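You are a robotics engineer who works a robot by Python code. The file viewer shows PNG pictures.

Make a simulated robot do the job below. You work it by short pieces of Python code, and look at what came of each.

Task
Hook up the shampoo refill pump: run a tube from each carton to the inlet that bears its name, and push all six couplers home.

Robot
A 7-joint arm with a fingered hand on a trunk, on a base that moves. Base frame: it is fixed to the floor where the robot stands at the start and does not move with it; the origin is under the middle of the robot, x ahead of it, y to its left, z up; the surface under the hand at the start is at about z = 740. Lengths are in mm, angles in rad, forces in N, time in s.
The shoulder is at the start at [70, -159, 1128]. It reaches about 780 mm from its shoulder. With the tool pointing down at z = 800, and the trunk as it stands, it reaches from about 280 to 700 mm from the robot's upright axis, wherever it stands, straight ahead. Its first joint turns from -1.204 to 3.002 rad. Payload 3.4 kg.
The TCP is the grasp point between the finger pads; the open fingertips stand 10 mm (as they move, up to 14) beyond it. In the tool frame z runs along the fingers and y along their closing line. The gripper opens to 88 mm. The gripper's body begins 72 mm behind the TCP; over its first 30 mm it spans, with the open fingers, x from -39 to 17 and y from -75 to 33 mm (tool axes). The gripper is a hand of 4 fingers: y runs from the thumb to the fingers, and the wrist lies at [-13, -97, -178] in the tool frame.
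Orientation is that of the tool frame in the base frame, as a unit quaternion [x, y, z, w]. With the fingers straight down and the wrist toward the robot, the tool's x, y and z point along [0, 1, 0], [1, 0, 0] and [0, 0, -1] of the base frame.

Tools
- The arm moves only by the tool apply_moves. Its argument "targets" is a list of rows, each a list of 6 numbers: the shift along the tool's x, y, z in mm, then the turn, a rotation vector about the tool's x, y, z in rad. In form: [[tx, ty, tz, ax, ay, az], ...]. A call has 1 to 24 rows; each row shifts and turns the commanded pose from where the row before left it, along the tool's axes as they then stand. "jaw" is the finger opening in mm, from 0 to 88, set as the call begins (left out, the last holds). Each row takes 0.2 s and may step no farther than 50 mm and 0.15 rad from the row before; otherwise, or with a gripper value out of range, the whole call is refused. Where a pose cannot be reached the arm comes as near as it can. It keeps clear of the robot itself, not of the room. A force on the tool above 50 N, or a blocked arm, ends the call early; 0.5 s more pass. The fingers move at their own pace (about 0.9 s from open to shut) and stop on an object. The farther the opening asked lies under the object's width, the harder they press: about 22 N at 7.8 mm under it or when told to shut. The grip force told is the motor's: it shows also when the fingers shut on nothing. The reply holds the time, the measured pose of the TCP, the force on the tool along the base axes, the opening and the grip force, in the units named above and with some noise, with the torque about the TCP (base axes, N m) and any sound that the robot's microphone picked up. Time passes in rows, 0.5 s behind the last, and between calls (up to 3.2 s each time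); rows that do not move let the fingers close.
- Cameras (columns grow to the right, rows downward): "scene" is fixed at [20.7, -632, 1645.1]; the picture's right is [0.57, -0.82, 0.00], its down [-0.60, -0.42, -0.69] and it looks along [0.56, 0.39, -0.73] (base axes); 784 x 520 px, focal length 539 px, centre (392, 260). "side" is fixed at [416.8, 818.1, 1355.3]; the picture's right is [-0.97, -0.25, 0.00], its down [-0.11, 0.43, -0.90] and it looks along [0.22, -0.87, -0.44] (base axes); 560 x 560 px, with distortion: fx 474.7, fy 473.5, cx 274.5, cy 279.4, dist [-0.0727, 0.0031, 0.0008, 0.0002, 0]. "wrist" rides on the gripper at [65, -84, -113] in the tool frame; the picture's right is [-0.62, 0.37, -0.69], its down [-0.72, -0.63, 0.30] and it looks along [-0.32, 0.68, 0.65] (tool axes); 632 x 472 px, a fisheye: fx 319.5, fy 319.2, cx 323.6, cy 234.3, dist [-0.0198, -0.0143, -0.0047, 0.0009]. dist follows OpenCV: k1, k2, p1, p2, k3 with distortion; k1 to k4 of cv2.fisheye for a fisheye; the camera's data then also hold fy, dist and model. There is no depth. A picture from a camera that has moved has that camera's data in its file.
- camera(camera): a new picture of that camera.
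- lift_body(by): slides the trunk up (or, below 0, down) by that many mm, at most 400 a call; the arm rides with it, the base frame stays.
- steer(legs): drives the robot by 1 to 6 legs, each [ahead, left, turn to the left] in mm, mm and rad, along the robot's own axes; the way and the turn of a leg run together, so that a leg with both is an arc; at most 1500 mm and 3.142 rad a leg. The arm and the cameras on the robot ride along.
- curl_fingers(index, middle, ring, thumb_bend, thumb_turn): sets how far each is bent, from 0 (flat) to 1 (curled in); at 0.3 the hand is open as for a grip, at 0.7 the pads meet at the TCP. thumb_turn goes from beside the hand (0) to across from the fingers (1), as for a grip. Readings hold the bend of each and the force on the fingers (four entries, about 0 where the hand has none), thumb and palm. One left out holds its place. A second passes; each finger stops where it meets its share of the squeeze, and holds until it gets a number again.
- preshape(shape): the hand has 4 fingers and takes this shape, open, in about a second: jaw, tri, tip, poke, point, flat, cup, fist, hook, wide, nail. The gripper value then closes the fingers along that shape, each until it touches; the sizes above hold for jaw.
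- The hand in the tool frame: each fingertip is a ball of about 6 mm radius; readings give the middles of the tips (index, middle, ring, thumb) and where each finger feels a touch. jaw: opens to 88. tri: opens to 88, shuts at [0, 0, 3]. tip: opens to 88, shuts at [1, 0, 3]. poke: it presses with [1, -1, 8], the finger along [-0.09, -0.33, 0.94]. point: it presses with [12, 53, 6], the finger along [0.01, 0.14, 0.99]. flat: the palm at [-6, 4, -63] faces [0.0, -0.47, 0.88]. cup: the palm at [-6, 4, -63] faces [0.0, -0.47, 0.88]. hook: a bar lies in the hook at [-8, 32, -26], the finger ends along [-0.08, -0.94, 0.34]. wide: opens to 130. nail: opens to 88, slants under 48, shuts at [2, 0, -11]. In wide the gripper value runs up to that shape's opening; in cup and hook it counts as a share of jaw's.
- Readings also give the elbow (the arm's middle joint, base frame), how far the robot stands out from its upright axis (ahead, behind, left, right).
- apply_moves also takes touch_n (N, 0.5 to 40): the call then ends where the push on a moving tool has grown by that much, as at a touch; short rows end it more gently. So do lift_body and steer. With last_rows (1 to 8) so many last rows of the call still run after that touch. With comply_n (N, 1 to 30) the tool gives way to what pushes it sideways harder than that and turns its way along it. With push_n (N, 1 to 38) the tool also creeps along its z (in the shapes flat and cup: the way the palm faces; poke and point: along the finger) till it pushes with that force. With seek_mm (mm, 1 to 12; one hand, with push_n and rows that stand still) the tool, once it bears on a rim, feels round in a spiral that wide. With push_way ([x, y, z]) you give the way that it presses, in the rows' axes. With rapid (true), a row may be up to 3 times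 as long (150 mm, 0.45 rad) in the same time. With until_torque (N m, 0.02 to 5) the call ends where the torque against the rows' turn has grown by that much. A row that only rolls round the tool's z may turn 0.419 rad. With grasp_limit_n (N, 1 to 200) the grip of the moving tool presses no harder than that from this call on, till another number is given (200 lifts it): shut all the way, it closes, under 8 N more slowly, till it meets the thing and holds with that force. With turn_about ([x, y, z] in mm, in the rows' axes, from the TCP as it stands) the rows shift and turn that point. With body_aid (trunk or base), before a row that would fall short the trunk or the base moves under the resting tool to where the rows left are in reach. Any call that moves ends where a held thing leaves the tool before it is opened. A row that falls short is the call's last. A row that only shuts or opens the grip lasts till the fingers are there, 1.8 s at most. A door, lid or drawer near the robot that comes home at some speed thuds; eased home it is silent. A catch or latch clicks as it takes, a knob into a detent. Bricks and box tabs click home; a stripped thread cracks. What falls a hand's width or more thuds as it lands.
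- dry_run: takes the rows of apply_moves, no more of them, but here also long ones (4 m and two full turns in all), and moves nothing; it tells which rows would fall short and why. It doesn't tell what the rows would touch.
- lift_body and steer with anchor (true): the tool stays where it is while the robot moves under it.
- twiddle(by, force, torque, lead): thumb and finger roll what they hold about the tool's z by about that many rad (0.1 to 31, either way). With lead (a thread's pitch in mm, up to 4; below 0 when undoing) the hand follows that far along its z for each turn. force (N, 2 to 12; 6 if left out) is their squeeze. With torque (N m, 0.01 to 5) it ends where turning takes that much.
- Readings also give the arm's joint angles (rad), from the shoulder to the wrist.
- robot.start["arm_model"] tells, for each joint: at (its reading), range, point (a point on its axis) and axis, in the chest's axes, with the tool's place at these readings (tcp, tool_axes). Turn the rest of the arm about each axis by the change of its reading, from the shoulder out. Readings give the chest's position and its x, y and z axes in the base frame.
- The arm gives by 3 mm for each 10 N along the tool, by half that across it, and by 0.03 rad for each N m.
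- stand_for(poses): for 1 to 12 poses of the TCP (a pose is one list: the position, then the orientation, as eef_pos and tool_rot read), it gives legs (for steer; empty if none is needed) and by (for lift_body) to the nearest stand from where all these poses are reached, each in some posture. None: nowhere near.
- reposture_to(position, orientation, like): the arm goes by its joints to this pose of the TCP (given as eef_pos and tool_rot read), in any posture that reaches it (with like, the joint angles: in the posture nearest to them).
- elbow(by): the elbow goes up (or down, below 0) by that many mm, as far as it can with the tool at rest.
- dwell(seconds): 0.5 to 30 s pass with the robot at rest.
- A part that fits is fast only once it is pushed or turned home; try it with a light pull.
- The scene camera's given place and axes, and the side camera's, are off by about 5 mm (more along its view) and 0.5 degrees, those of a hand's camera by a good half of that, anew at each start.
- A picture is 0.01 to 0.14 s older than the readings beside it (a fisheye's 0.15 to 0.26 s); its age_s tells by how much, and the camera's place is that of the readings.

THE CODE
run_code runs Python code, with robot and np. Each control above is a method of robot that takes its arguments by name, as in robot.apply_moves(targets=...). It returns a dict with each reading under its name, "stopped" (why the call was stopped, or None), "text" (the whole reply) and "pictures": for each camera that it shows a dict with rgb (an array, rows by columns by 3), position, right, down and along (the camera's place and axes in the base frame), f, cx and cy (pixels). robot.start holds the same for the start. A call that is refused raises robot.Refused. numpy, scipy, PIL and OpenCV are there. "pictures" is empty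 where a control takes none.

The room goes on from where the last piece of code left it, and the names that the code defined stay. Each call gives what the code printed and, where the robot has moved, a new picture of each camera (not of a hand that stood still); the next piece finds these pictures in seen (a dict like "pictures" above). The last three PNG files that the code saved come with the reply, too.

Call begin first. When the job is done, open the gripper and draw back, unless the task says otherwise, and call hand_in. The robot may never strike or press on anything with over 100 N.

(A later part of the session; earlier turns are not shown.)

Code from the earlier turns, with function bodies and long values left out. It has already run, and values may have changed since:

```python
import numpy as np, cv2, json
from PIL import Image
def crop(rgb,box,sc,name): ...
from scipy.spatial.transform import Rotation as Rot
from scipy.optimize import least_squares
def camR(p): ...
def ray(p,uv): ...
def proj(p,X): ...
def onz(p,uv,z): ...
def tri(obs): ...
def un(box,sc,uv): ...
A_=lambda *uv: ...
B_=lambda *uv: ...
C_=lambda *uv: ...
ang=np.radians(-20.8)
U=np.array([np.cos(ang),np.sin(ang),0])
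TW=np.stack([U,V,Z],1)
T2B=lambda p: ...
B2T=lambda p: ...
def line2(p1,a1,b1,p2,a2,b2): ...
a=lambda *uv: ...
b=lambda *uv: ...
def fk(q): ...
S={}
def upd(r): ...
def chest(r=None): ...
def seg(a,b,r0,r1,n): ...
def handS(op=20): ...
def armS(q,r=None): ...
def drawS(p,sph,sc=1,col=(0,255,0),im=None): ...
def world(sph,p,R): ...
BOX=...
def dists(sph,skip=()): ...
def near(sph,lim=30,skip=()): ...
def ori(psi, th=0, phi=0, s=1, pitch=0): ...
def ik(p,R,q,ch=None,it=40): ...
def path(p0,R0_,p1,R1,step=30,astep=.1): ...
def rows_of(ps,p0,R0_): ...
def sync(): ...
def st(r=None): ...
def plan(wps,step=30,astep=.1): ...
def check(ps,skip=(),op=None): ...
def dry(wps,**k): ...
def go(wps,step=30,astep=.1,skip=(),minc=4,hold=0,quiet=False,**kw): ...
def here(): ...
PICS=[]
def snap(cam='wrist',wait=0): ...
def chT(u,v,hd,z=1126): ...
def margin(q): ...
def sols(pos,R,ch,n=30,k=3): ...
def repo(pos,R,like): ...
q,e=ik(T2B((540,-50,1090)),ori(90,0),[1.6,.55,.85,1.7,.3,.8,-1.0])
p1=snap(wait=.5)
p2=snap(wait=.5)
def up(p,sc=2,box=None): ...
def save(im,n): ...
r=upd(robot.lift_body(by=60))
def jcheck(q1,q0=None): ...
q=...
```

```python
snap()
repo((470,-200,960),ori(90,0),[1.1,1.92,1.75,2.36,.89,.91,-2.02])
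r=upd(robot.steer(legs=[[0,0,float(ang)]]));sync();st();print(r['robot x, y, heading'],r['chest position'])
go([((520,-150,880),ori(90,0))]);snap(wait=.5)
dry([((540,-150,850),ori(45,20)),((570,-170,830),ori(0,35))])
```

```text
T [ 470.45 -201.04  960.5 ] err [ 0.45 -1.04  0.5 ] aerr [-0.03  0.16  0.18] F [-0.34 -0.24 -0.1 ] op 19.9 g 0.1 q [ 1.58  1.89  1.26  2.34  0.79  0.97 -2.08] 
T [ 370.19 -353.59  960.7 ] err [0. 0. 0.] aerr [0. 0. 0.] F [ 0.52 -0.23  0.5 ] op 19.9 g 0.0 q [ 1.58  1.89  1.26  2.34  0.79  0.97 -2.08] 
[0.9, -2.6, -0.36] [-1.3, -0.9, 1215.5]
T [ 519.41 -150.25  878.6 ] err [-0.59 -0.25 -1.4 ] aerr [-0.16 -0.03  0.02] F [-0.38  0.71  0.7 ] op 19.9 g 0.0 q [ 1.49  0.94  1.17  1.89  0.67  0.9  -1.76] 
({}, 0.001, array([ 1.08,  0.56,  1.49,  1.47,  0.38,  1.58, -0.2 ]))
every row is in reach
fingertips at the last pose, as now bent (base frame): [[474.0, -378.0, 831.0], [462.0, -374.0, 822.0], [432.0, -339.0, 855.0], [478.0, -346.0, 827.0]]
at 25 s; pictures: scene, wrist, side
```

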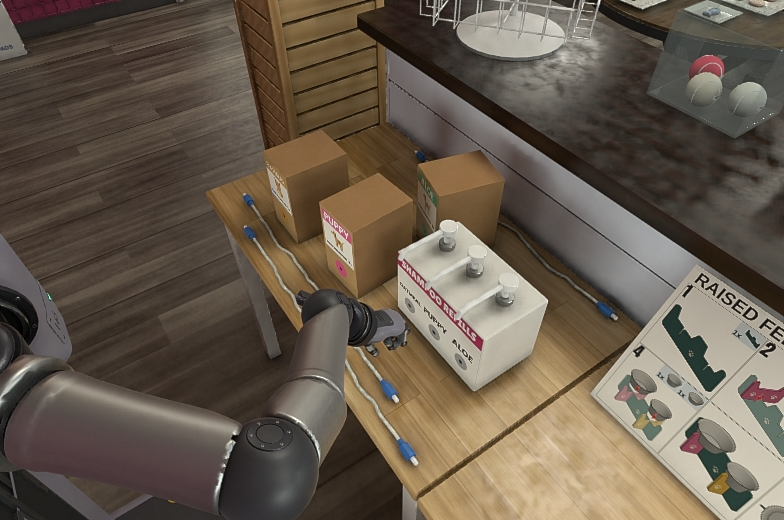

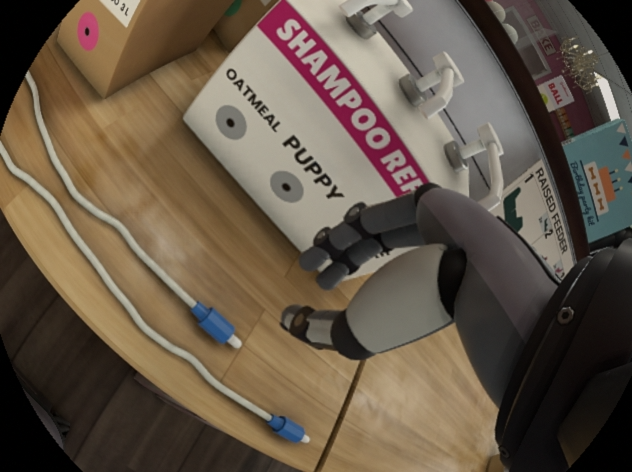

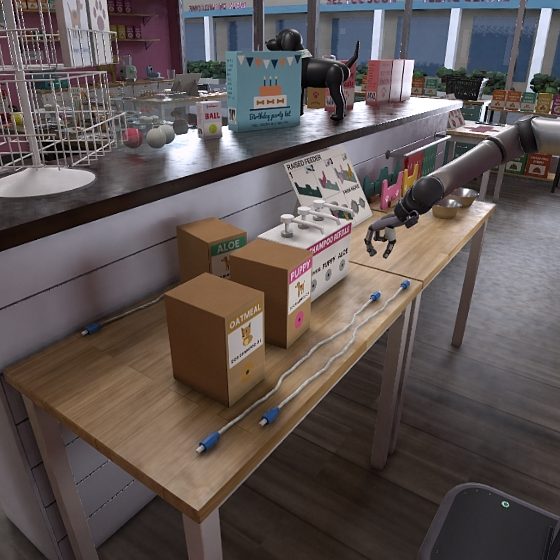

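```python
r=upd(robot.lift_body(by=-50));sync()
i0=len(PICS)
for pos,R in [((560,-150,820),ori(45,20)),((580,-200,810),ori(0,40,10)),((600,-130,795),ori(0,40,10)),((560,-80,800),ori(0,45,20)),((540,-100,810),ori(90,30)),((550,-140,800),ori(90,0)),((550,-130,810),ori(-90,30,0,-1)),((570,-130,800),ori(-45,30,0,-1)),((590,-124,800),ori(0,35,0,-1))]:
    if not go([(pos,R)]): break
    snap(wait=.6)
def mosaic(ims,nc):
    ims=list(ims)
    while len(ims)%nc: ims.append(np.zeros_like(ims[0]))
    return np.vstack([np.hstack(ims[i:i+nc]) for i in range(0,len(ims),nc)])
save(mosaic([p['rgb'] for p in PICS[i0:]],3),'a');print(i0)
```

```text
T [ 560.36 -150.2   819.1 ] err [ 0.36 -0.2  -0.9 ] aerr [0.07 0.13 0.34] F [-0.05  0.41  0.  ] op 19.9 g 0.0 q [ 1.28  0.82  1.38  1.75  0.51  1.16 -0.94] 
T [ 580.2 -198.5  807.8] err [ 0.2  1.5 -2.2] aerr [0.2 0.  0.1] F [ 0.8  -0.13  0.2 ] op 19.9 g 0.0 q [ 1.09  0.75  1.55  1.61  0.41  1.42 -0.16] 
T [ 600.35 -129.88  792.9 ] err [ 0.35  0.12 -2.1 ] aerr [ 0.22  0.13 -0.  ] F [ 0.1  -0.82 -0.3 ] op 19.9 g 0.0 q [ 1.1   0.51  1.53  1.41  0.42  1.46 -0.12] 
T [560.02 -79.19 798.9 ] err [ 0.02  0.81 -1.1 ] aerr [0.03 0.08 0.25] F [ 0.31 -0.53  0.5 ] op 19.9 g 0.0 q [1.03 0.53 1.57 1.63 0.35 1.51 0.09] 
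T [541.23 -99.28 809.  ] err [ 1.23  0.72 -1.  ] aerr [ 0.34 -0.19  0.33] F [ 0.04 -0.09  0.2 ] op 19.9 g 0.0 q [ 1.56  0.85  0.91  1.67  0.45  0.22 -1.17] 
T [ 550.97 -139.86  797.8 ] err [ 0.97  0.14 -2.2 ] aerr [0.07 0.09 0.44] F [-0.58 -0.44 -0.4 ] op 19.9 g 0.0 q [ 1.78  0.59  0.64  1.68  0.67  0.59 -1.36] 
T [ 550.41 -129.91  810.3 ] err [0.41 0.09 0.3 ] aerr [ 0.08  0.06 -0.13] F [ 0.21  0.29 -0.4 ] op 19.9 g 0.1 q [ 1.81  0.21  0.57  1.6   0.93  1.04 -1.53] 
T [ 571.07 -129.12  797.8 ] err [ 1.07  0.88 -2.2 ] aerr [0.22 0.05 0.43] F [-0.83  0.22 -0.4 ] op 19.9 g 0.0 q [ 1.83  0.43  0.47  1.68  0.15  0.52 -1.63] 
T [ 592.32 -123.94  799.9 ] err [ 2.32  0.06 -0.1 ] aerr [0.08 0.13 0.18] F [ 0.18 -0.47  0.4 ] op 19.9 g 0.1 q [ 1.41  0.79  1.12  1.37 -0.62 -0.29 -2.  ] 
7
at 50 s; pictures: scene, wrist, side, a.png
```

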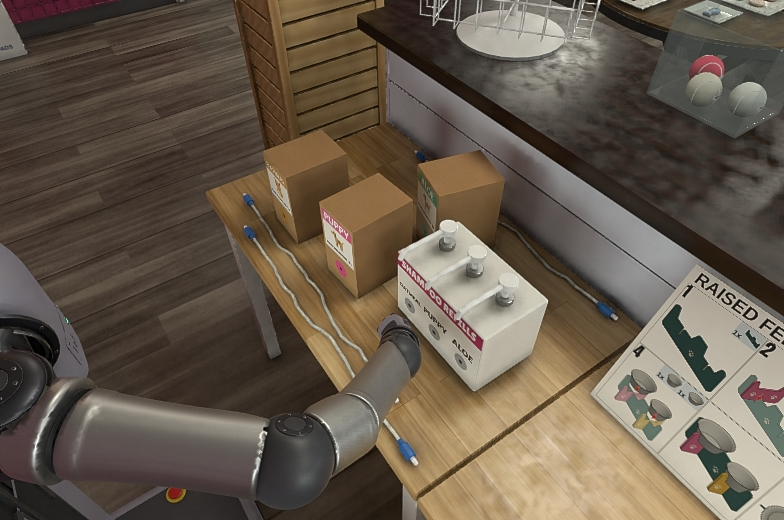

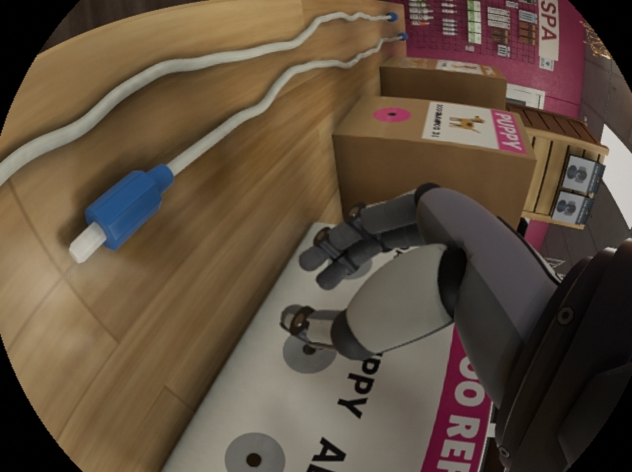

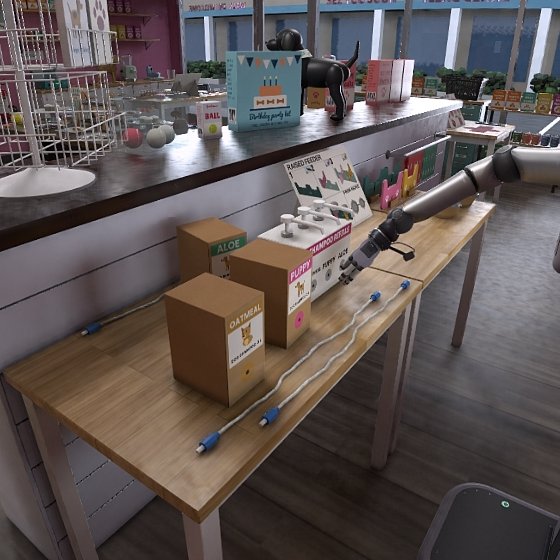

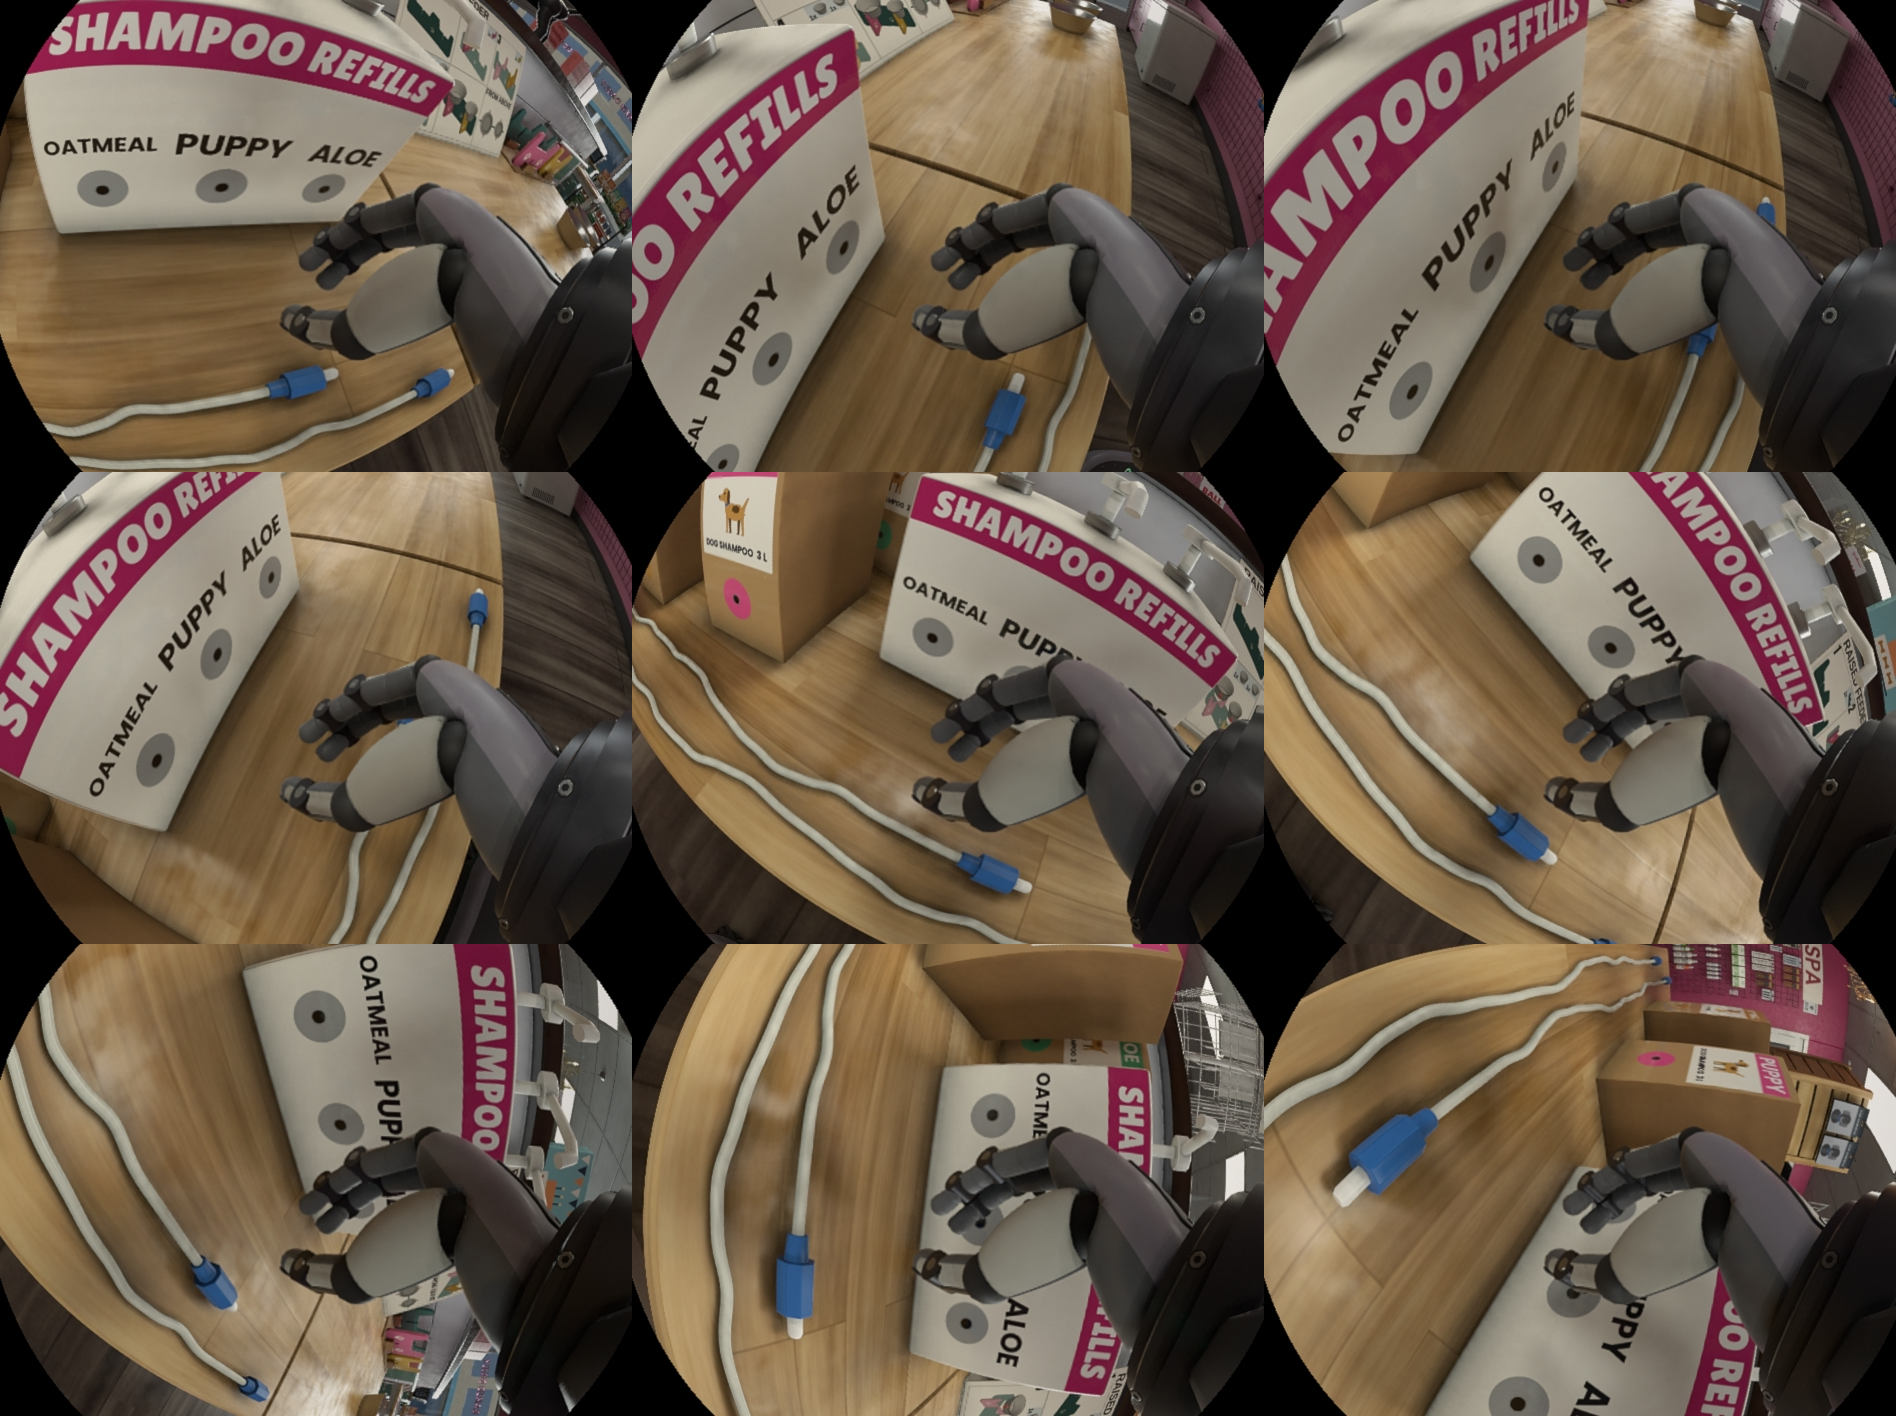

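```python
def blob(p,uv,rad=9):
    g=p['rgb'].astype(float).max(2);x,y=int(round(uv[0])),int(round(uv[1]));w=rad+10
    if x<w or y<w or x>=g.shape[1]-w or y>=g.shape[0]-w: 
        g=np.pad(g,w,mode='edge');off=-w;x+=w;y+=w
        if x<w or y<w or x>=g.shape[1]-w or y>=g.shape[0]-w: return None
    else: off=0
    s=g[y-w:y+w+1,x-w:x+w+1];sm=cv2.GaussianBlur(s,(0,0),1.5)
    c=sm[w-rad:w+rad+1,w-rad:w+rad+1];j,i=np.unravel_index(c.argmin(),c.shape);j+=w-rad;i+=w-rad
    lo=s[j,i];bg=np.median(s)
    if bg-lo<35: return None
    n,lab=cv2.connectedComponents((s<(lo+bg)/2-5).astype(np.uint8));m=lab==lab[j,i]
    if lab[j,i]==0 or m[0].any() or m[-1].any() or m[:,0].any() or m[:,-1].any(): return None
    yy,xx=np.nonzero(m);return np.array([xx.mean()+x-w+off,yy.mean()+y-w+off]),m.sum()
HO={'io':(651,-44,795.5),'ip':(651,-123.5,795.5),'ia':(651,-204,795.5),'cp':(588.6,119.7,794.4),'co':(564.4,340.6,794)}
obs=[]
for p in PICS:
    for k,h in HO.items():
        X=T2B(h);uv=proj(p,X);d=p['position']-X
        if not(5<uv[0]<627 and 5<uv[1]<467) or -d@U/np.linalg.norm(d)<.25: continue
        b_=blob(p,uv)
        if b_ is not None: obs.append((p['id'],k,b_[0],b_[1]));print(p['id'],k,b_[0],b_[0]-uv,b_[1])
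CT=np.mean([p['tR'].T@(p['position']-p['tp']) for p in PICS],0);CR=Rot.from_matrix([camR(p)@p['tR'] for p in PICS]).mean().as_matrix()
print(CT,CR,np.std([p['tR'].T@(p['position']-p['tp']) for p in PICS],0))
```

```text
0 io [254.07 371.8 ] [-0.94  0.7 ] 15
0 ia [302.   439.62] [-1.42 -0.37] 13
1 io [198.63 268.63] [-0.36  1.93] 19
1 ip [237.62 305.62] [-0.43  1.23] 16
2 io [229.43 152.91] [-2.75  3.81] 35
2 ip [274.   203.24] [-2.72  3.26] 34
2 cp [108.47  75.82] [-1.97  3.62] 17
3 io [223.28  49.8 ] [-1.89  5.61] 61
3 ip [283.29 118.06] [-2.23  5.16] 66
3 ia [343.56 190.8 ] [-3.05  3.28] 64
4 ip [314.05  82.31] [-2.92  6.94] 94
4 ia [379.8  165.75] [-3.82  5.33] 85
5 io [193.82 112.44] [-1.78  4.21] 34
5 ip [235.5 160.5] [-1.92  4.03] 30
5 ia [278.69 209.  ] [-2.47  2.75] 32
5 cp [87.92 45.83] [-1.14  3.41] 12
6 io [229.84 122.31] [-0.85  5.21] 51
6 ip [285.78 186.72] [-1.17  4.6 ] 50
6 cp [86.56 31.12] [0.06 3.91] 25
7 io [102.02 189.8 ] [4.66 5.47] 92
7 ip [221.27 187.29] [2.84 4.67] 83
7 ia [323.58 188.95] [-0.7   3.26] 55
8 ip [141.22 359.38] [11.91  0.52] 87
8 ia [211.52 247.55] [7.93 3.86] 71
9 io [148.07 391.53] [13.05  0.51] 100
9 ip [224.93 262.36] [9.97 2.62] 86
9 ia [290.53 167.06] [5.01 5.22] 53
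10 io [156.35 288.4 ] [10.5 -1. ] 94
10 ip [217.04 182.21] [8.45 0.98] 70
10 ia [270.69 105.16] [5.27 3.08] 51
11 io [299.87 165.53] [-1.08  6.35] 75
11 cp [103.93 127.04] [-0.26  4.83] 28
12 io [274.18  88.01] [-2.91  6.13] 100
12 ip [346.36 175.57] [-3.54  4.71] 95
13 io [318.2   72.47] [-6.86  3.74] 127
13 ip [339.94 180.46] [-6.1   1.61] 89
14 io [360.16 170.8 ] [-7.71  0.31] 96
14 ip [348.26 279.09] [-7.27  1.36] 68
14 ia [333.7 379.3] [-7.03 -1.62] 83
15 ip [308.28 349.51] [-9.33  0.14] 87
15 ia [253.25 459.59] [-8.33 -2.92] 165
15 cp [391.73 113.55] [-4.31 -1.17] 11
[  65.91  -83.8  -113.03] [[-0.62  0.37 -0.69]
 [-0.71 -0.63  0.3 ]
 [-0.32  0.68  0.65]] [0.68 0.93 0.6 ]
at 50 s; pictures: none, as the robot has not moved
```

```python
r=robot.camera(camera='wrist');print(r.keys());print(r['text'])
for p in PICS: print(p['id'],p['tR'].T@(p['position']-p['tp']),np.degrees(Rot.from_matrix((camR(p)@p['tR']).T@CR).as_rotvec()))
def corr(p,x):
    q=dict(p);R=camR(p)
    q['position']=p['position']+R.T@x[:3];R2=Rot.from_rotvec(x[3:6]).as_matrix()@R
    q['right'],q['down'],q['along']=R2;return q
ks=['io','ip','ia','cp']
def res(x,ob):
    return np.concatenate([proj(corr(PICS[i],x[:6]),T2B(x[6+3*ks.index(k):9+3*ks.index(k)]))-uv for i,k,uv,_ in ob]+[x[:3]/10])
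ob=[o for o in obs if not(o[0]==14 and o[1]=='ip') and not (o[0]==15 and o[1]=='ip')]
x0=np.r_[np.zeros(6),np.concatenate([HO[k] for k in ks])]
f=least_squares(res,x0,args=(ob,),loss='soft_l1');print(f.x[:3],np.degrees(f.x[3:6]),f.x[6:].reshape(-1,3))
for o,e in zip(ob,f.fun[:-3].reshape(-1,2)): print(o[0],o[1],e)
```

```text
dict_keys(['stopped', 'text', 'taken', 'pictures'])
taken
0 [  64.9   -83.38 -112.69] [0.01 0.05 0.17]
1 [  65.27  -82.77 -113.59] [-0.02  0.04 -0.12]
2 [  66.97  -85.09 -113.6 ] [ 0.13 -0.06  0.02]
3 [  66.88  -81.95 -113.4 ] [ 0.06 -0.07  0.02]
4 [  65.01  -84.34 -112.6 ] [0.07 0.   0.05]
5 [  66.16  -82.87 -112.8 ] [-0.07 -0.01  0.04]
6 [  65.86  -82.91 -113.33] [-0.06  0.11  0.13]
7 [  66.62  -84.7  -112.11] [-0.02 -0.07 -0.05]
8 [  65.21  -84.21 -113.09] [ 0.06 -0.04 -0.14]
9 [  65.29  -85.08 -113.85] [ 0.05  0.06 -0.11]
10 [  66.06  -84.36 -113.41] [-0.03 -0.05  0.1 ]
11 [  65.56  -84.87 -112.47] [ 0.03  0.06 -0.13]
12 [  65.81  -84.39 -112.4 ] [-0.11  0.13 -0.03]
13 [  66.99  -82.87 -112.88] [-0.11 -0.14 -0.13]
14 [  66.41  -83.41 -114.16] [ 0.02 -0.04  0.2 ]
15 [  65.56  -83.6  -112.12] [-0.01  0.03 -0.01]
[-3.05  1.   -0.26] [ 0.04 -0.38 -0.26] [[ 649.97  -46.02  789.31]
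 [ 649.93 -125.75  789.27]
 [ 650.4  -205.97  788.48]
 [ 587.53  117.77  789.84]]
0 io [-0.38  0.19]
0 ia [0.04 0.11]
1 io [-0.64  0.26]
1 ip [-0.65  0.44]
2 io [ 0.86 -0.25]
2 ip [ 0.73 -0.23]
2 cp [ 0.81 -0.17]
3 io [-0.35 -0.03]
3 ip [-0.2   0.24]
3 ia [-0.61  0.61]
4 ip [-0.04 -0.73]
4 ia [-0.71 -0.67]
5 io [-0.05 -0.4 ]
5 ip [ 0.09 -0.47]
5 ia [ 0.09 -0.06]
5 cp [-0.32 -0.25]
6 io [-1.07 -0.43]
6 ip [-0.98 -0.53]
6 cp [-1.29  0.01]
7 io [0.56 1.15]
7 ip [0.96 1.4 ]
7 ia [0.73 1.73]
8 ip [-0.54 -0.18]
8 ia [ 0.03 -0.97]
9 io [-0.21 -0.72]
9 ip [-0.12 -0.79]
9 ia [-0.41 -0.55]
10 io [-0.07  1.3 ]
10 ip [-0.11  0.89]
10 ia [-0.35  0.91]
11 io [2.36 0.14]
11 cp [ 1.4  -0.11]
12 io [0.36 0.35]
12 ip [0.34 0.54]
13 io [-0.04 -0.63]
13 ip [-0.19 -0.01]
14 io [0.74 0.11]
14 ia [0.58 0.34]
15 ia [ 0.1 -0.3]
15 cp [-0.1  -0.59]
at 50 s; pictures: none, as the robot has not moved
```

```python
CX=f.x[:6].copy()
HOLE={k:f.x[6+3*i:9+3*i].copy() for i,k in enumerate(ks)}
CP=[corr(p,CX) for p in PICS]
ims=[]
for i in (4,8,11,12,14,15):
    uv=proj(CP[i],T2B((524,-160,749))).astype(int);x,y=np.clip(uv[0],65,566),np.clip(uv[1],65,406)
    print(i,x-65,y-65);ims.append(up(CP[i],5,(x-65,y-65,x+65,y+65)))
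save(mosaic(ims,3),'a')
```

```text
4 147 181
8 305 341
11 300 332
12 195 297
14 102 275
15 63 142
at 50 s; pictures: a.png
```

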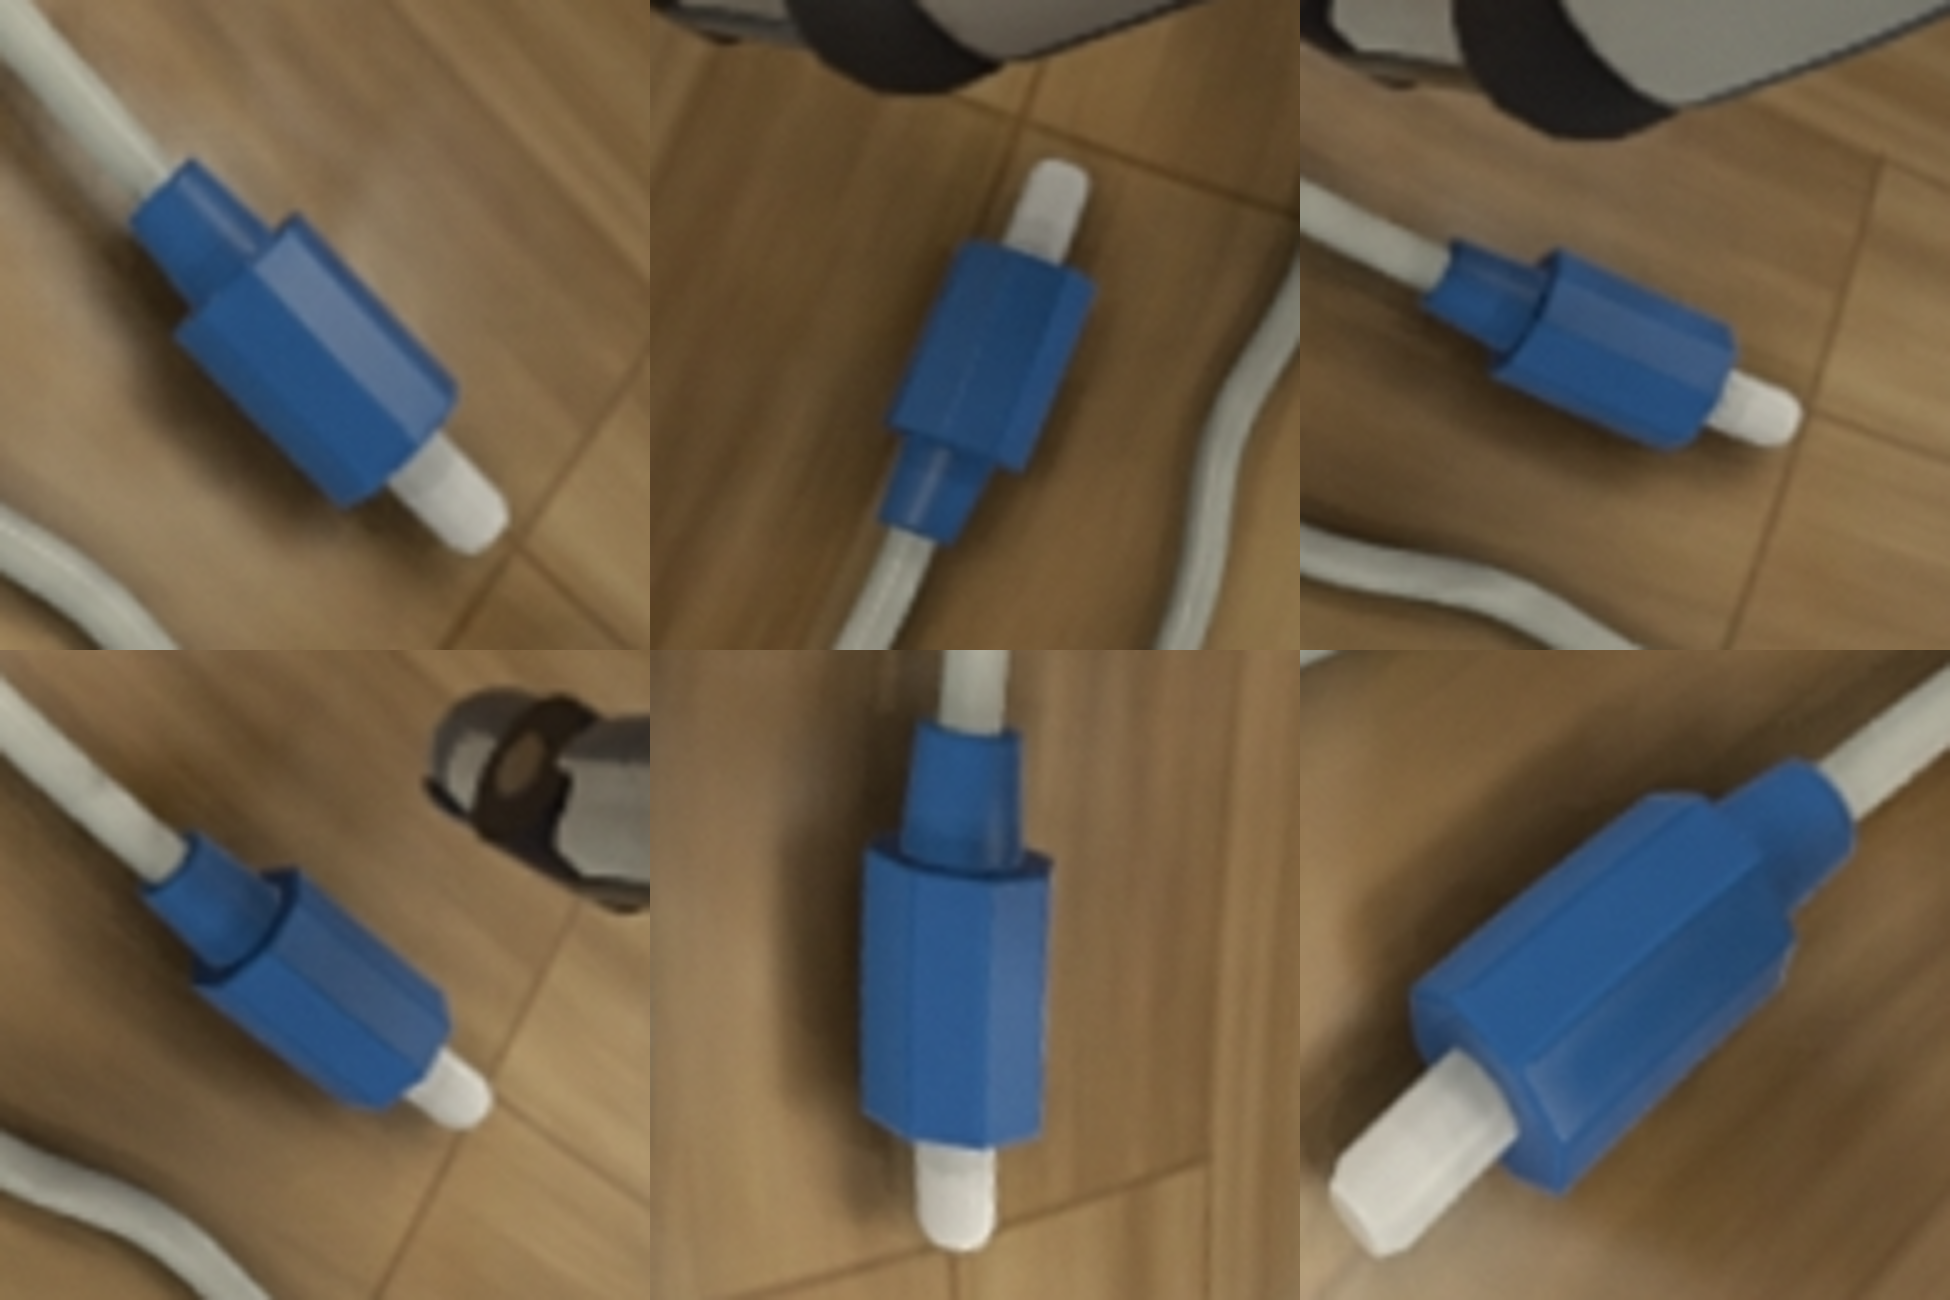

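```python
from scipy.ndimage import map_coordinates
DIM=np.array([20.,32,6.8,5.8,16,4.5,17])  # across flats, body len, boot r1, r2, boot len, nose r, nose len
def cframe(x):
    az,el,ro=x[3:6];n=np.array([np.cos(az)*np.cos(el),np.sin(az)*np.cos(el),np.sin(el)])
    a=np.cross([0,0,1.],n);a/=np.linalg.norm(a);b=np.cross(n,a)
    return x[:3],n,a*np.cos(ro)+b*np.sin(ro),-a*np.sin(ro)+b*np.cos(ro)
def cparts(x,D=None):
    D=DIM if D is None else D;c,n,a,b=cframe(x)
    def ring(s,r,k): 
        t=(np.arange(k)+.5)*2*np.pi/k;return c+n*s+r*(np.outer(np.cos(t),a)+np.outer(np.sin(t),b))
    R=D[0]/2/np.cos(np.pi/8);h=D[1]/2
    return [np.vstack([ring(-h,R,8),ring(h,R,8)]),np.vstack([ring(-h,D[2],16),ring(-h-D[4],D[3],16)]),np.vstack([ring(h,D[5],16),ring(h+D[6]-1.5,D[5],16),ring(h+D[6],D[5]-1.3,16)])]
def cuv(p,x,D=None): return [proj(p,v@TW.T) for v in cparts(x,D)]
def hullidx(uv): return cv2.convexHull(uv.astype(np.float32),returnPoints=False)[:,0]
def samp(img,xy): return np.stack([map_coordinates(img[...,k],[xy[...,1],xy[...,0]],order=1,mode='nearest') for k in range(3)],-1)
def edges(p,x,D,w=4,nose=True):
    img=p['rgb'].astype(float);uv=cuv(p,x,D);hs=[hullidx(a) for a in uv];out=[]
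    polys=[a[h].astype(np.float32) for a,h in zip(uv,hs)]
    ts=np.arange(-w-1.5,w+1.51,.25)
    for k in range(3 if nose else 2):
        h=hs[k];cen=uv[k].mean(0)
        for i,j in zip(h,np.roll(h,-1)):
            A,B=uv[k][i],uv[k][j];L=np.linalg.norm(B-A)
            if L<.8: continue
            nn=np.array([B[1]-A[1],A[0]-B[0]])/L
            if nn@(A-cen)<0: nn=-nn
            m=max(1,int(L/2))
            for t in (np.arange(m)+.5)/m:
                P_=A+(B-A)*t
                if any(cv2.pointPolygonTest(polys[o],tuple(map(float,P_)),True)>-1.5 for o in range(3) if o!=k): continue
                c=samp(img,P_+ts[:,None]*nn);ci,co=c[:-12],c[12:]
                g=np.linalg.norm(c[9:-3]-c[3:-9],axis=1)
                if k<2: ok=((ci[:,2]-ci[:,0])/(ci.sum(1)+20)>.09)&((co[:,2]-co[:,0])/(co.sum(1)+20)<.07)
                else: ok=(ci.min(1)>95)&(np.abs(ci[:,0]-ci[:,2])<.2*ci[:,0])&(co[:,2]<ci[:,2]-25)
                g=g*ok
                if g.max()<18: continue
                b=g.argmax();o=co[b]
                if o.max()<135 and abs(o[0]-o[2])<.22*o.max()+3 and o.max()-o.min()<25: continue  # finger
                sl=slice(max(0,b-4),b+5);ww=np.maximum(g[sl]-.6*g.max(),0);d=(ts[6:-6][sl]*ww).sum()/ww.sum()
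                out.append((k,i,j,P_+d*nn,nn))
    return out
def eres(p,x,D,E):
    uv=cuv(p,x,D);o=[]
    for k,i,j,Pp,nn in E:
        A,B=uv[k][i],uv[k][j];n=np.array([B[1]-A[1],A[0]-B[0]]);n/=np.linalg.norm(n)*np.sign(n@nn);o.append(n@(Pp-A))
    return np.array(o)
def cdraw(p,x,sc=5,w=65,D=None,E=None,extra=()):
    uv=cuv(p,x,D);c=uv[0].mean(0).astype(int);H_,W_=p['rgb'].shape[:2];x0,y0=np.clip(c[0]-w,0,W_-2*w),np.clip(c[1]-w,0,H_-2*w)
    im=up(p,sc,(x0,y0,x0+2*w,y0+2*w));f_=lambda a:((np.array(a)-[x0,y0]+.5)*sc-.5).round().astype(np.int32)
    for a in uv: cv2.polylines(im,[f_(a[hullidx(a)])],True,(0,255,0),1,cv2.LINE_AA)
    for e in E or []: cv2.circle(im,tuple(int(a) for a in f_(e[3])),1,(255,0,0),-1)
    for X in extra: cv2.drawMarker(im,tuple(int(a) for a in f_(proj(p,T2B(X)))),(255,255,0),cv2.MARKER_CROSS,14,1)
    return im
ids=(4,8,11,12,14,15)
xa=np.array([524,-160,749,-np.pi/2,0,0.]);D=DIM.copy();off=np.zeros((len(ids),2))
def shifted(p,o): q=dict(p);q['cx']=p['cx']+o[0];q['cy']=p['cy']+o[1];return q
for w in (9,6,3,2,2):
    Es=[edges(shifted(CP[i],off[n]),xa,D,w) for n,i in enumerate(ids)]
    def rr(y): return np.concatenate([eres(shifted(CP[i],y[13+2*n:15+2*n]),y[:6],y[6:13],Es[n]) for n,i in enumerate(ids)]+[y[13:]*1.])
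    f=least_squares(rr,np.r_[xa,D,off.ravel()],loss='soft_l1',f_scale=.5);xa,D,off=f.x[:6],f.x[6:13],f.x[13:].reshape(-1,2)
    print(xa[:3],np.degrees(xa[3:]),D,np.std(f.fun))
print(off)
save(mosaic([cdraw(shifted(CP[i],off[n]),xa,D=D,E=Es[n]) for n,i in enumerate(ids)],3),'a')
```

```text
[ 522.45 -161.03  746.66] [-90.69   0.64  -1.69] [17.62 25.7   6.14  2.48 38.13  3.95 14.18] 0.9502865865659103
[ 522.81 -161.37  746.22] [-90.79   0.57  -1.1 ] [17.68 25.88  6.2   3.1  29.44  4.07 14.13] 0.38951687391778994
[ 522.83 -161.34  746.2 ] [-90.76   0.56  -1.01] [17.68 25.93  6.19  2.79 33.05  4.07 14.14] 0.37728187551035136
[ 522.83 -161.38  746.2 ] [-90.74   0.49  -1.01] [17.68 25.91  6.12  2.97 33.39  4.06 14.17] 0.31816171740350335
[ 522.8  -161.35  746.25] [-90.73   0.47  -1.02] [17.67 25.91  6.08  3.14 33.19  4.06 14.18] 0.31359906561759143
[[-0.45  2.16]
 [ 0.69  0.94]
 [-2.74  1.48]
 [-0.37 -0.1 ]
 [-0.16 -0.04]
 [ 1.83  2.04]]
at 50 s; pictures: a.png
```

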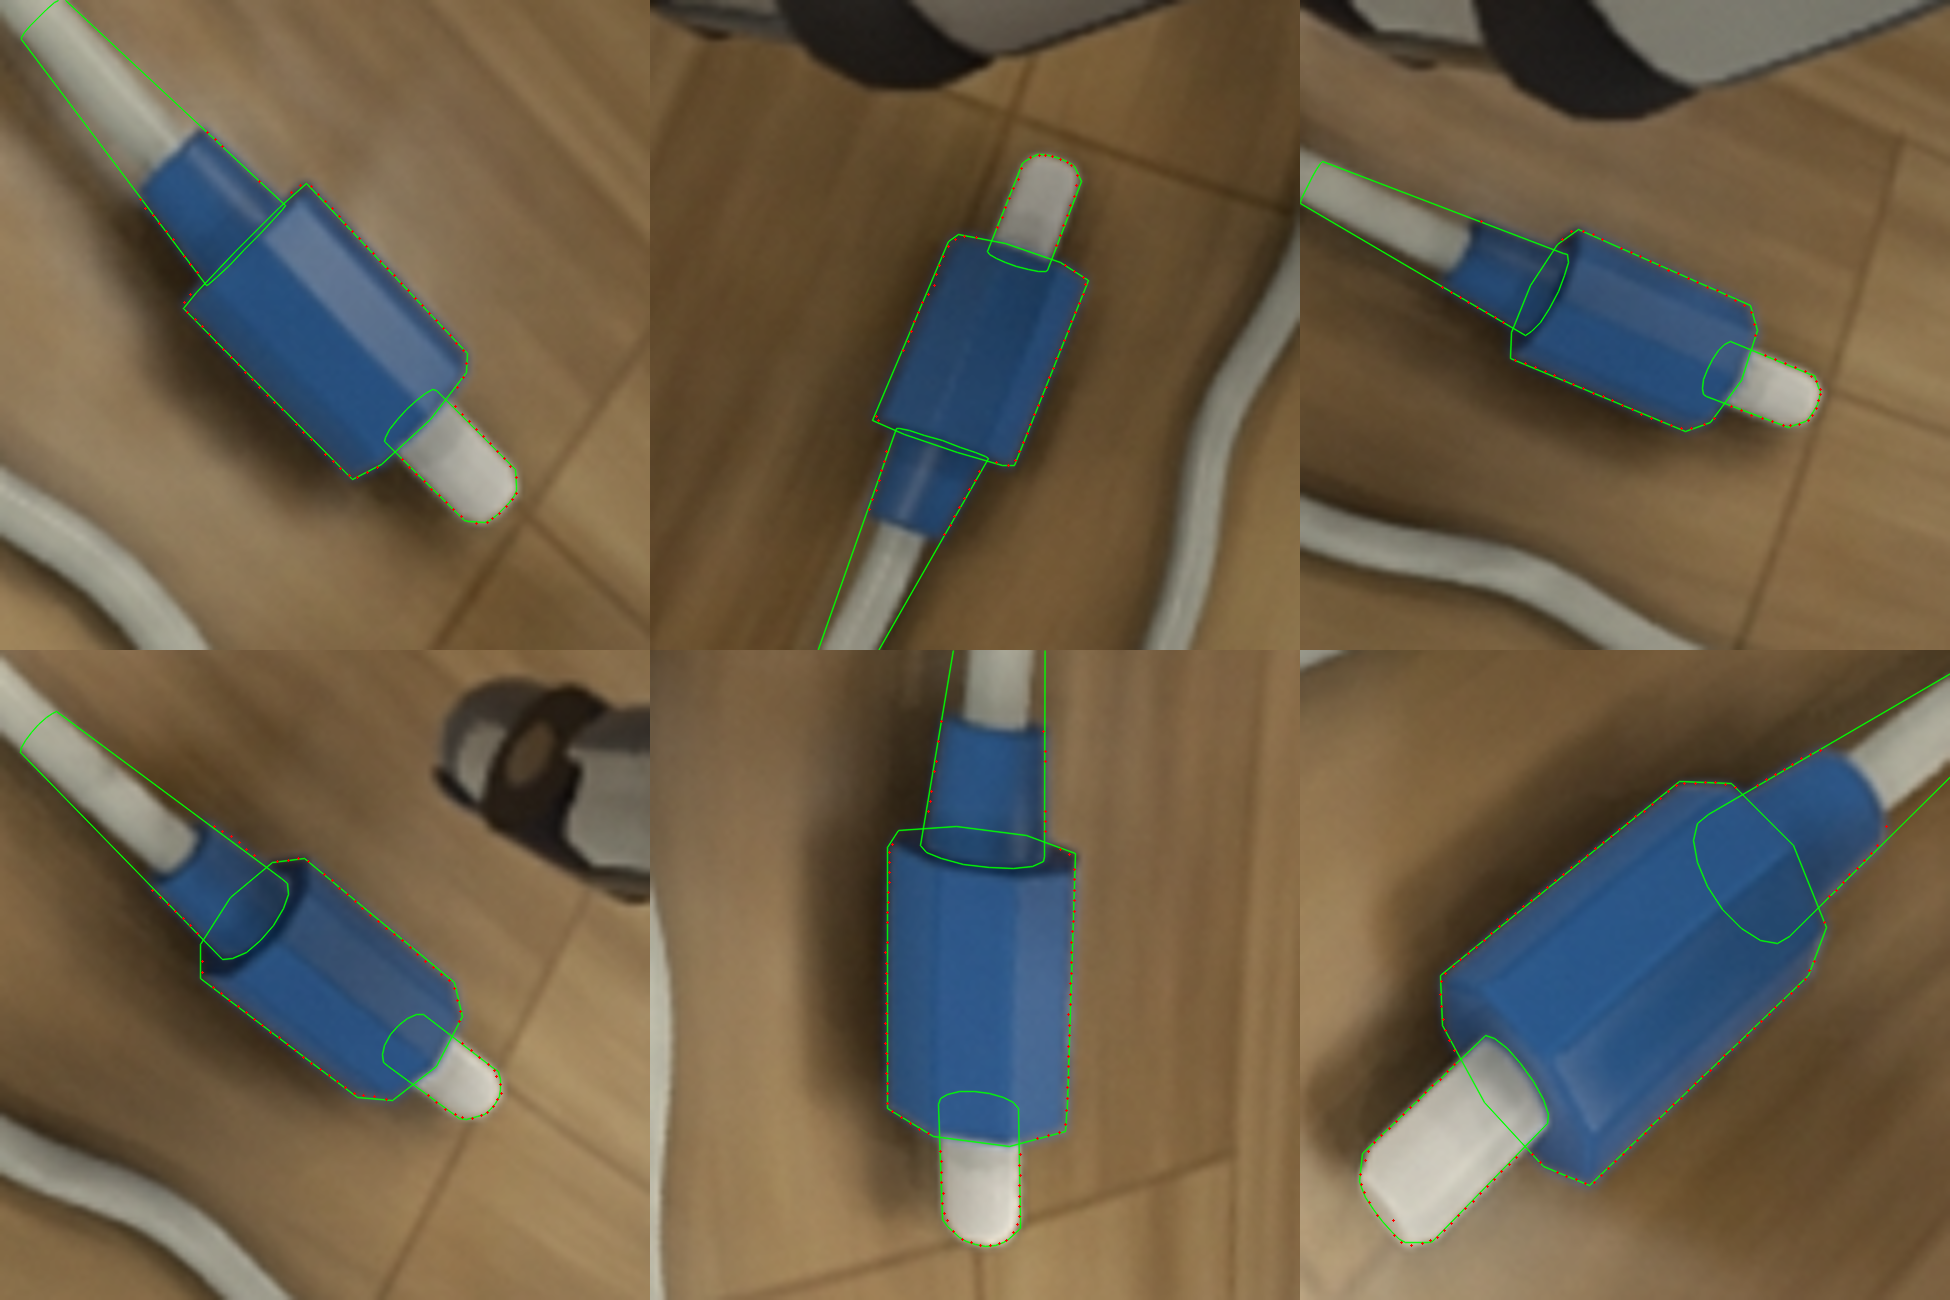

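```python
DIM=np.array([17.7,25.9,6.1,5.0,12.,4.06,14.2])
TZ=737.3;CZ=746.25
for k in ('oat','puppy','aloe'): BOX[k][0]-=1;BOX[k][1]-=2;BOX[k][5]=TZ;BOX[k][6]=940
BOX['pump']=[725,-126,0,75,122,TZ,913];BOX['heads']=[735,-126,0,22,102,913,972]
for i,v in enumerate((-46,-126,-206)): BOX['sp%d'%i]=[675,v,0,52,6,936,966]
BOX['table'][6]=TZ;BOX['table2'][6]=TZ
def look(n=3,wait=.6):
    if wait: upd(robot.dwell(seconds=wait))
    ps=[robot.camera(camera='wrist')['pictures']['wrist'] for _ in range(n)]
    p=dict(ps[-1]);p['position']=np.mean([a['position'] for a in ps],0)
    R=Rot.from_matrix([camR(a) for a in ps]).mean().as_matrix();p['right'],p['down'],p['along']=R
    p['rgb']=np.mean([a['rgb'] for a in ps],0).round().astype(np.uint8)
    p['tR']=R.T@CR;p['tp']=p['position']-p['tR']@CT;p['id']=len(PICS);p['tips']=np.array(S['r']['fingertips']);PICS.append(p)
    return corr(p,CX)
def cfit(p,x0,prior=None,ws=(9,6,3,2,2),nose=True):
    x=np.array(x0,float)
    for w in ws:
        E=edges(p,x,DIM,w,nose);xs=x.copy()
        f=least_squares(lambda y:np.r_[eres(p,y,DIM,E),prior(y) if prior else [],(y-xs)*[.02,.02,.02,.5,.5,1]],x,loss='soft_l1',f_scale=.5);x=f.x
    e=eres(p,x,DIM,E);return x,E,(len(E),round(float(np.std(e)),2))
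ontable=lambda y:[(y[2]-CZ)*3,y[4]*100,y[5]*15]
def showx(x): return np.r_[x[:3],np.degrees(x[3:])]
go([((540,-130,810),ori(-45,15,0,-1)),((523,-180,790),ori(-90.7,0,0,-1))],jaw=36)
p=look();xa,E,q=cfit(p,xa,ontable);print(showx(xa),q);save(cdraw(p,xa,E=E),'a')
go([((523,-158,765),None)])
go([((523,-158,742),None)],step=2,touch_n=3,skip=('table',))
print(S['r']['fingertips'],S['r']['finger forces'])
go([(here()+[0,0,4],None)],skip=('table',))
```

```text
T [ 523.47 -180.37  789.4 ] err [ 0.47 -0.37 -0.6 ] aerr [ 0.09 -0.07  0.31] F [-0.4  -0.36 -0.3 ] op 35.4 g 0.2 q [ 1.91  0.58  0.38  1.78  0.43  0.52 -1.02] 
[ 524.04 -161.85  746.24  -90.74    0.07   -1.27] (89, 0.24)
T [ 523.52 -157.99  763.9 ] err [ 0.52  0.01 -1.1 ] aerr [ 0.28 -0.2   0.31] F [-0.15 -0.16 -0.3 ] op 35.4 g 0.0 q [ 1.81  0.52  0.44  1.73  0.41  0.56 -0.98] 
STOP stopped in row 10: the force on the tool changed by as much as was asked; the commanded pose now lies on the row's line, as far along as the tool got
T [ 524.65 -158.42  750.  ] err [ 1.65 -0.42  8.  ] aerr [ 0.28 -0.2   0.31] F [-0.69 -0.16 -0.3 ] op 37.1 g 0.0 q [ 1.75  0.51  0.45  1.69  0.38  0.56 -0.96] ["stopped in row 10: the force on the tool changed by as much as was asked; the commanded pose now lies on the row's line, as far along as the tool got"]
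[[7.4, 24.1, 3.9], [-6.5, 24.0, 2.7], [-20.8, -5.9, -47.5], [-0.2, -24.2, 1.8]] [0.0, 0.0, 0.0, 0.0, 0.1, 0.1]
T [ 523.49 -158.75  753.5 ] err [-1.16 -0.33 -0.5 ] aerr [-0.07 -0.09 -0.16] F [ 0.04 -0.09 -0.1 ] op 36.8 g 0.0 q [ 1.76  0.51  0.45  1.7   0.38  0.56 -0.96]
at 59 s; pictures: scene, wrist, side, a.png
```

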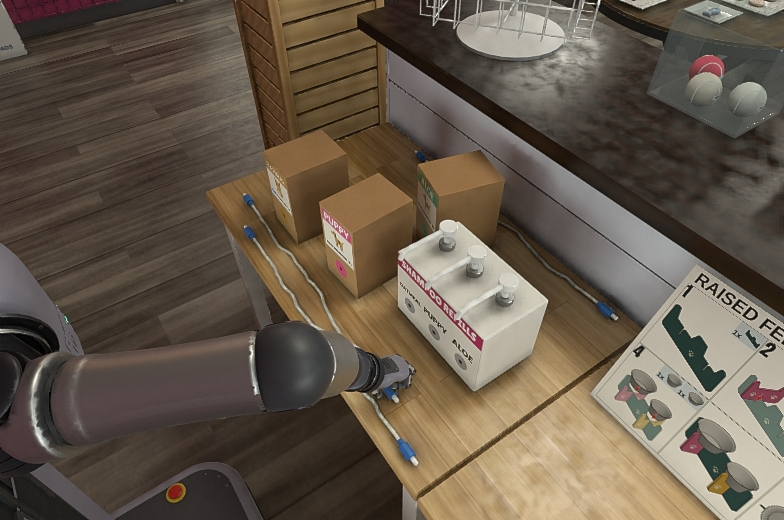

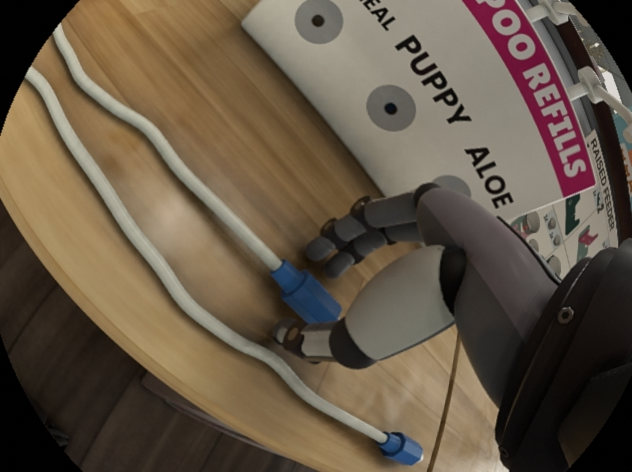

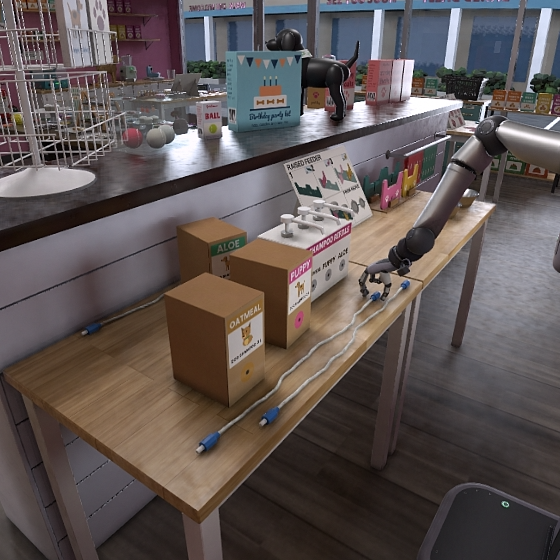

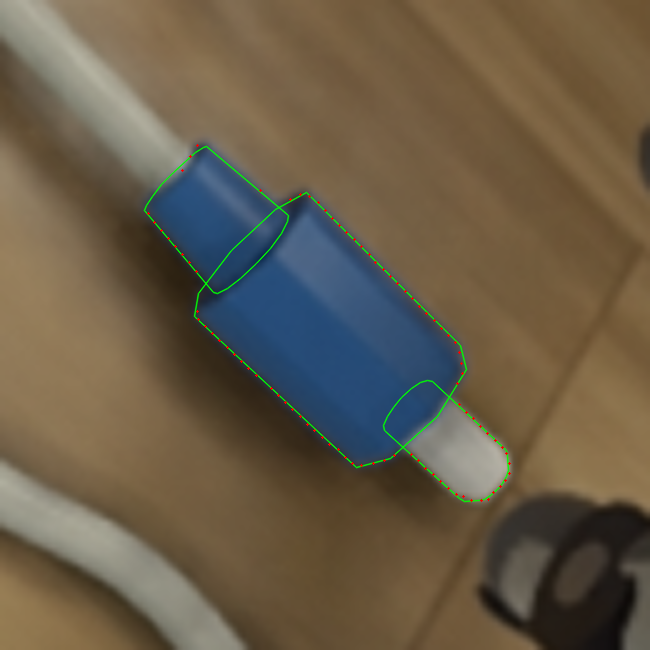

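```python
go([((527,-158,752),None)],skip=('table',))
for z in np.arange(751.5,746,-.7):
    go([((527,-158,z),None)],skip=('table',),hold=3,quiet=True)
    r=S['r'];tp=np.array(r['fingertips'])@S['R'].T+S['p']
    print(round(z,1),S['p'][2],r.get('mean force'),tp[:,2],r['finger forces'])
    if r.get('mean force')[2]>3: break
go([((525,-158,756),None)],skip=('table',))
```

```text
T [ 525.3  -156.46  750.7 ] err [-1.7   1.54 -1.3 ] aerr [ 0.    0.   -0.16] F [ 0.36 -0.4   0.3 ] op 36.8 g 0.1 q [ 1.76  0.5   0.45  1.68  0.38  0.56 -0.96] 
751.5 751.0 [-0.35, -0.01, 0.11] [747.42 748.35 798.38 749.12] [0.1, 0.1, 0.0, 0.1, 0.0, 0.0]
750.8 750.9 [0.45, 0.42, 0.37] [747.32 748.25 798.28 749.02] [0.1, 0.0, 0.0, 0.0, 0.1, 0.0]
750.1 750.1 [-0.08, 0.06, 0.31] [746.52 747.45 797.48 748.22] [0.0, 0.0, 0.1, 0.0, 0.1, 0.0]
749.4 750.8 [-0.07, -0.23, 0.69] [747.22 748.15 798.18 748.92] [0.1, 0.3, 0.0, 0.0, 0.3, 0.1]
748.7 751.3 [-0.01, -0.63, 2.17] [748.95 747.39 798.69 747.37] [0.0, 1.2, 0.1, 0.0, 2.1, 0.0]
748.0 750.6 [-0.18, -0.85, 4.61] [748.41 747.88 798.03 748.5 ] [1.4, 2.4, 0.0, 0.0, 0.2, 0.1]
T [ 523.76 -157.47  755.7 ] err [-1.24  0.53 -0.3 ] aerr [-0.16 -0.03 -0.16] F [ 0.1  -0.82 -0.7 ] op 36.4 g 0.1 q [ 1.77  0.51  0.44  1.7   0.39  0.56 -0.96]
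at 66 s; pictures: scene, wrist, side
```

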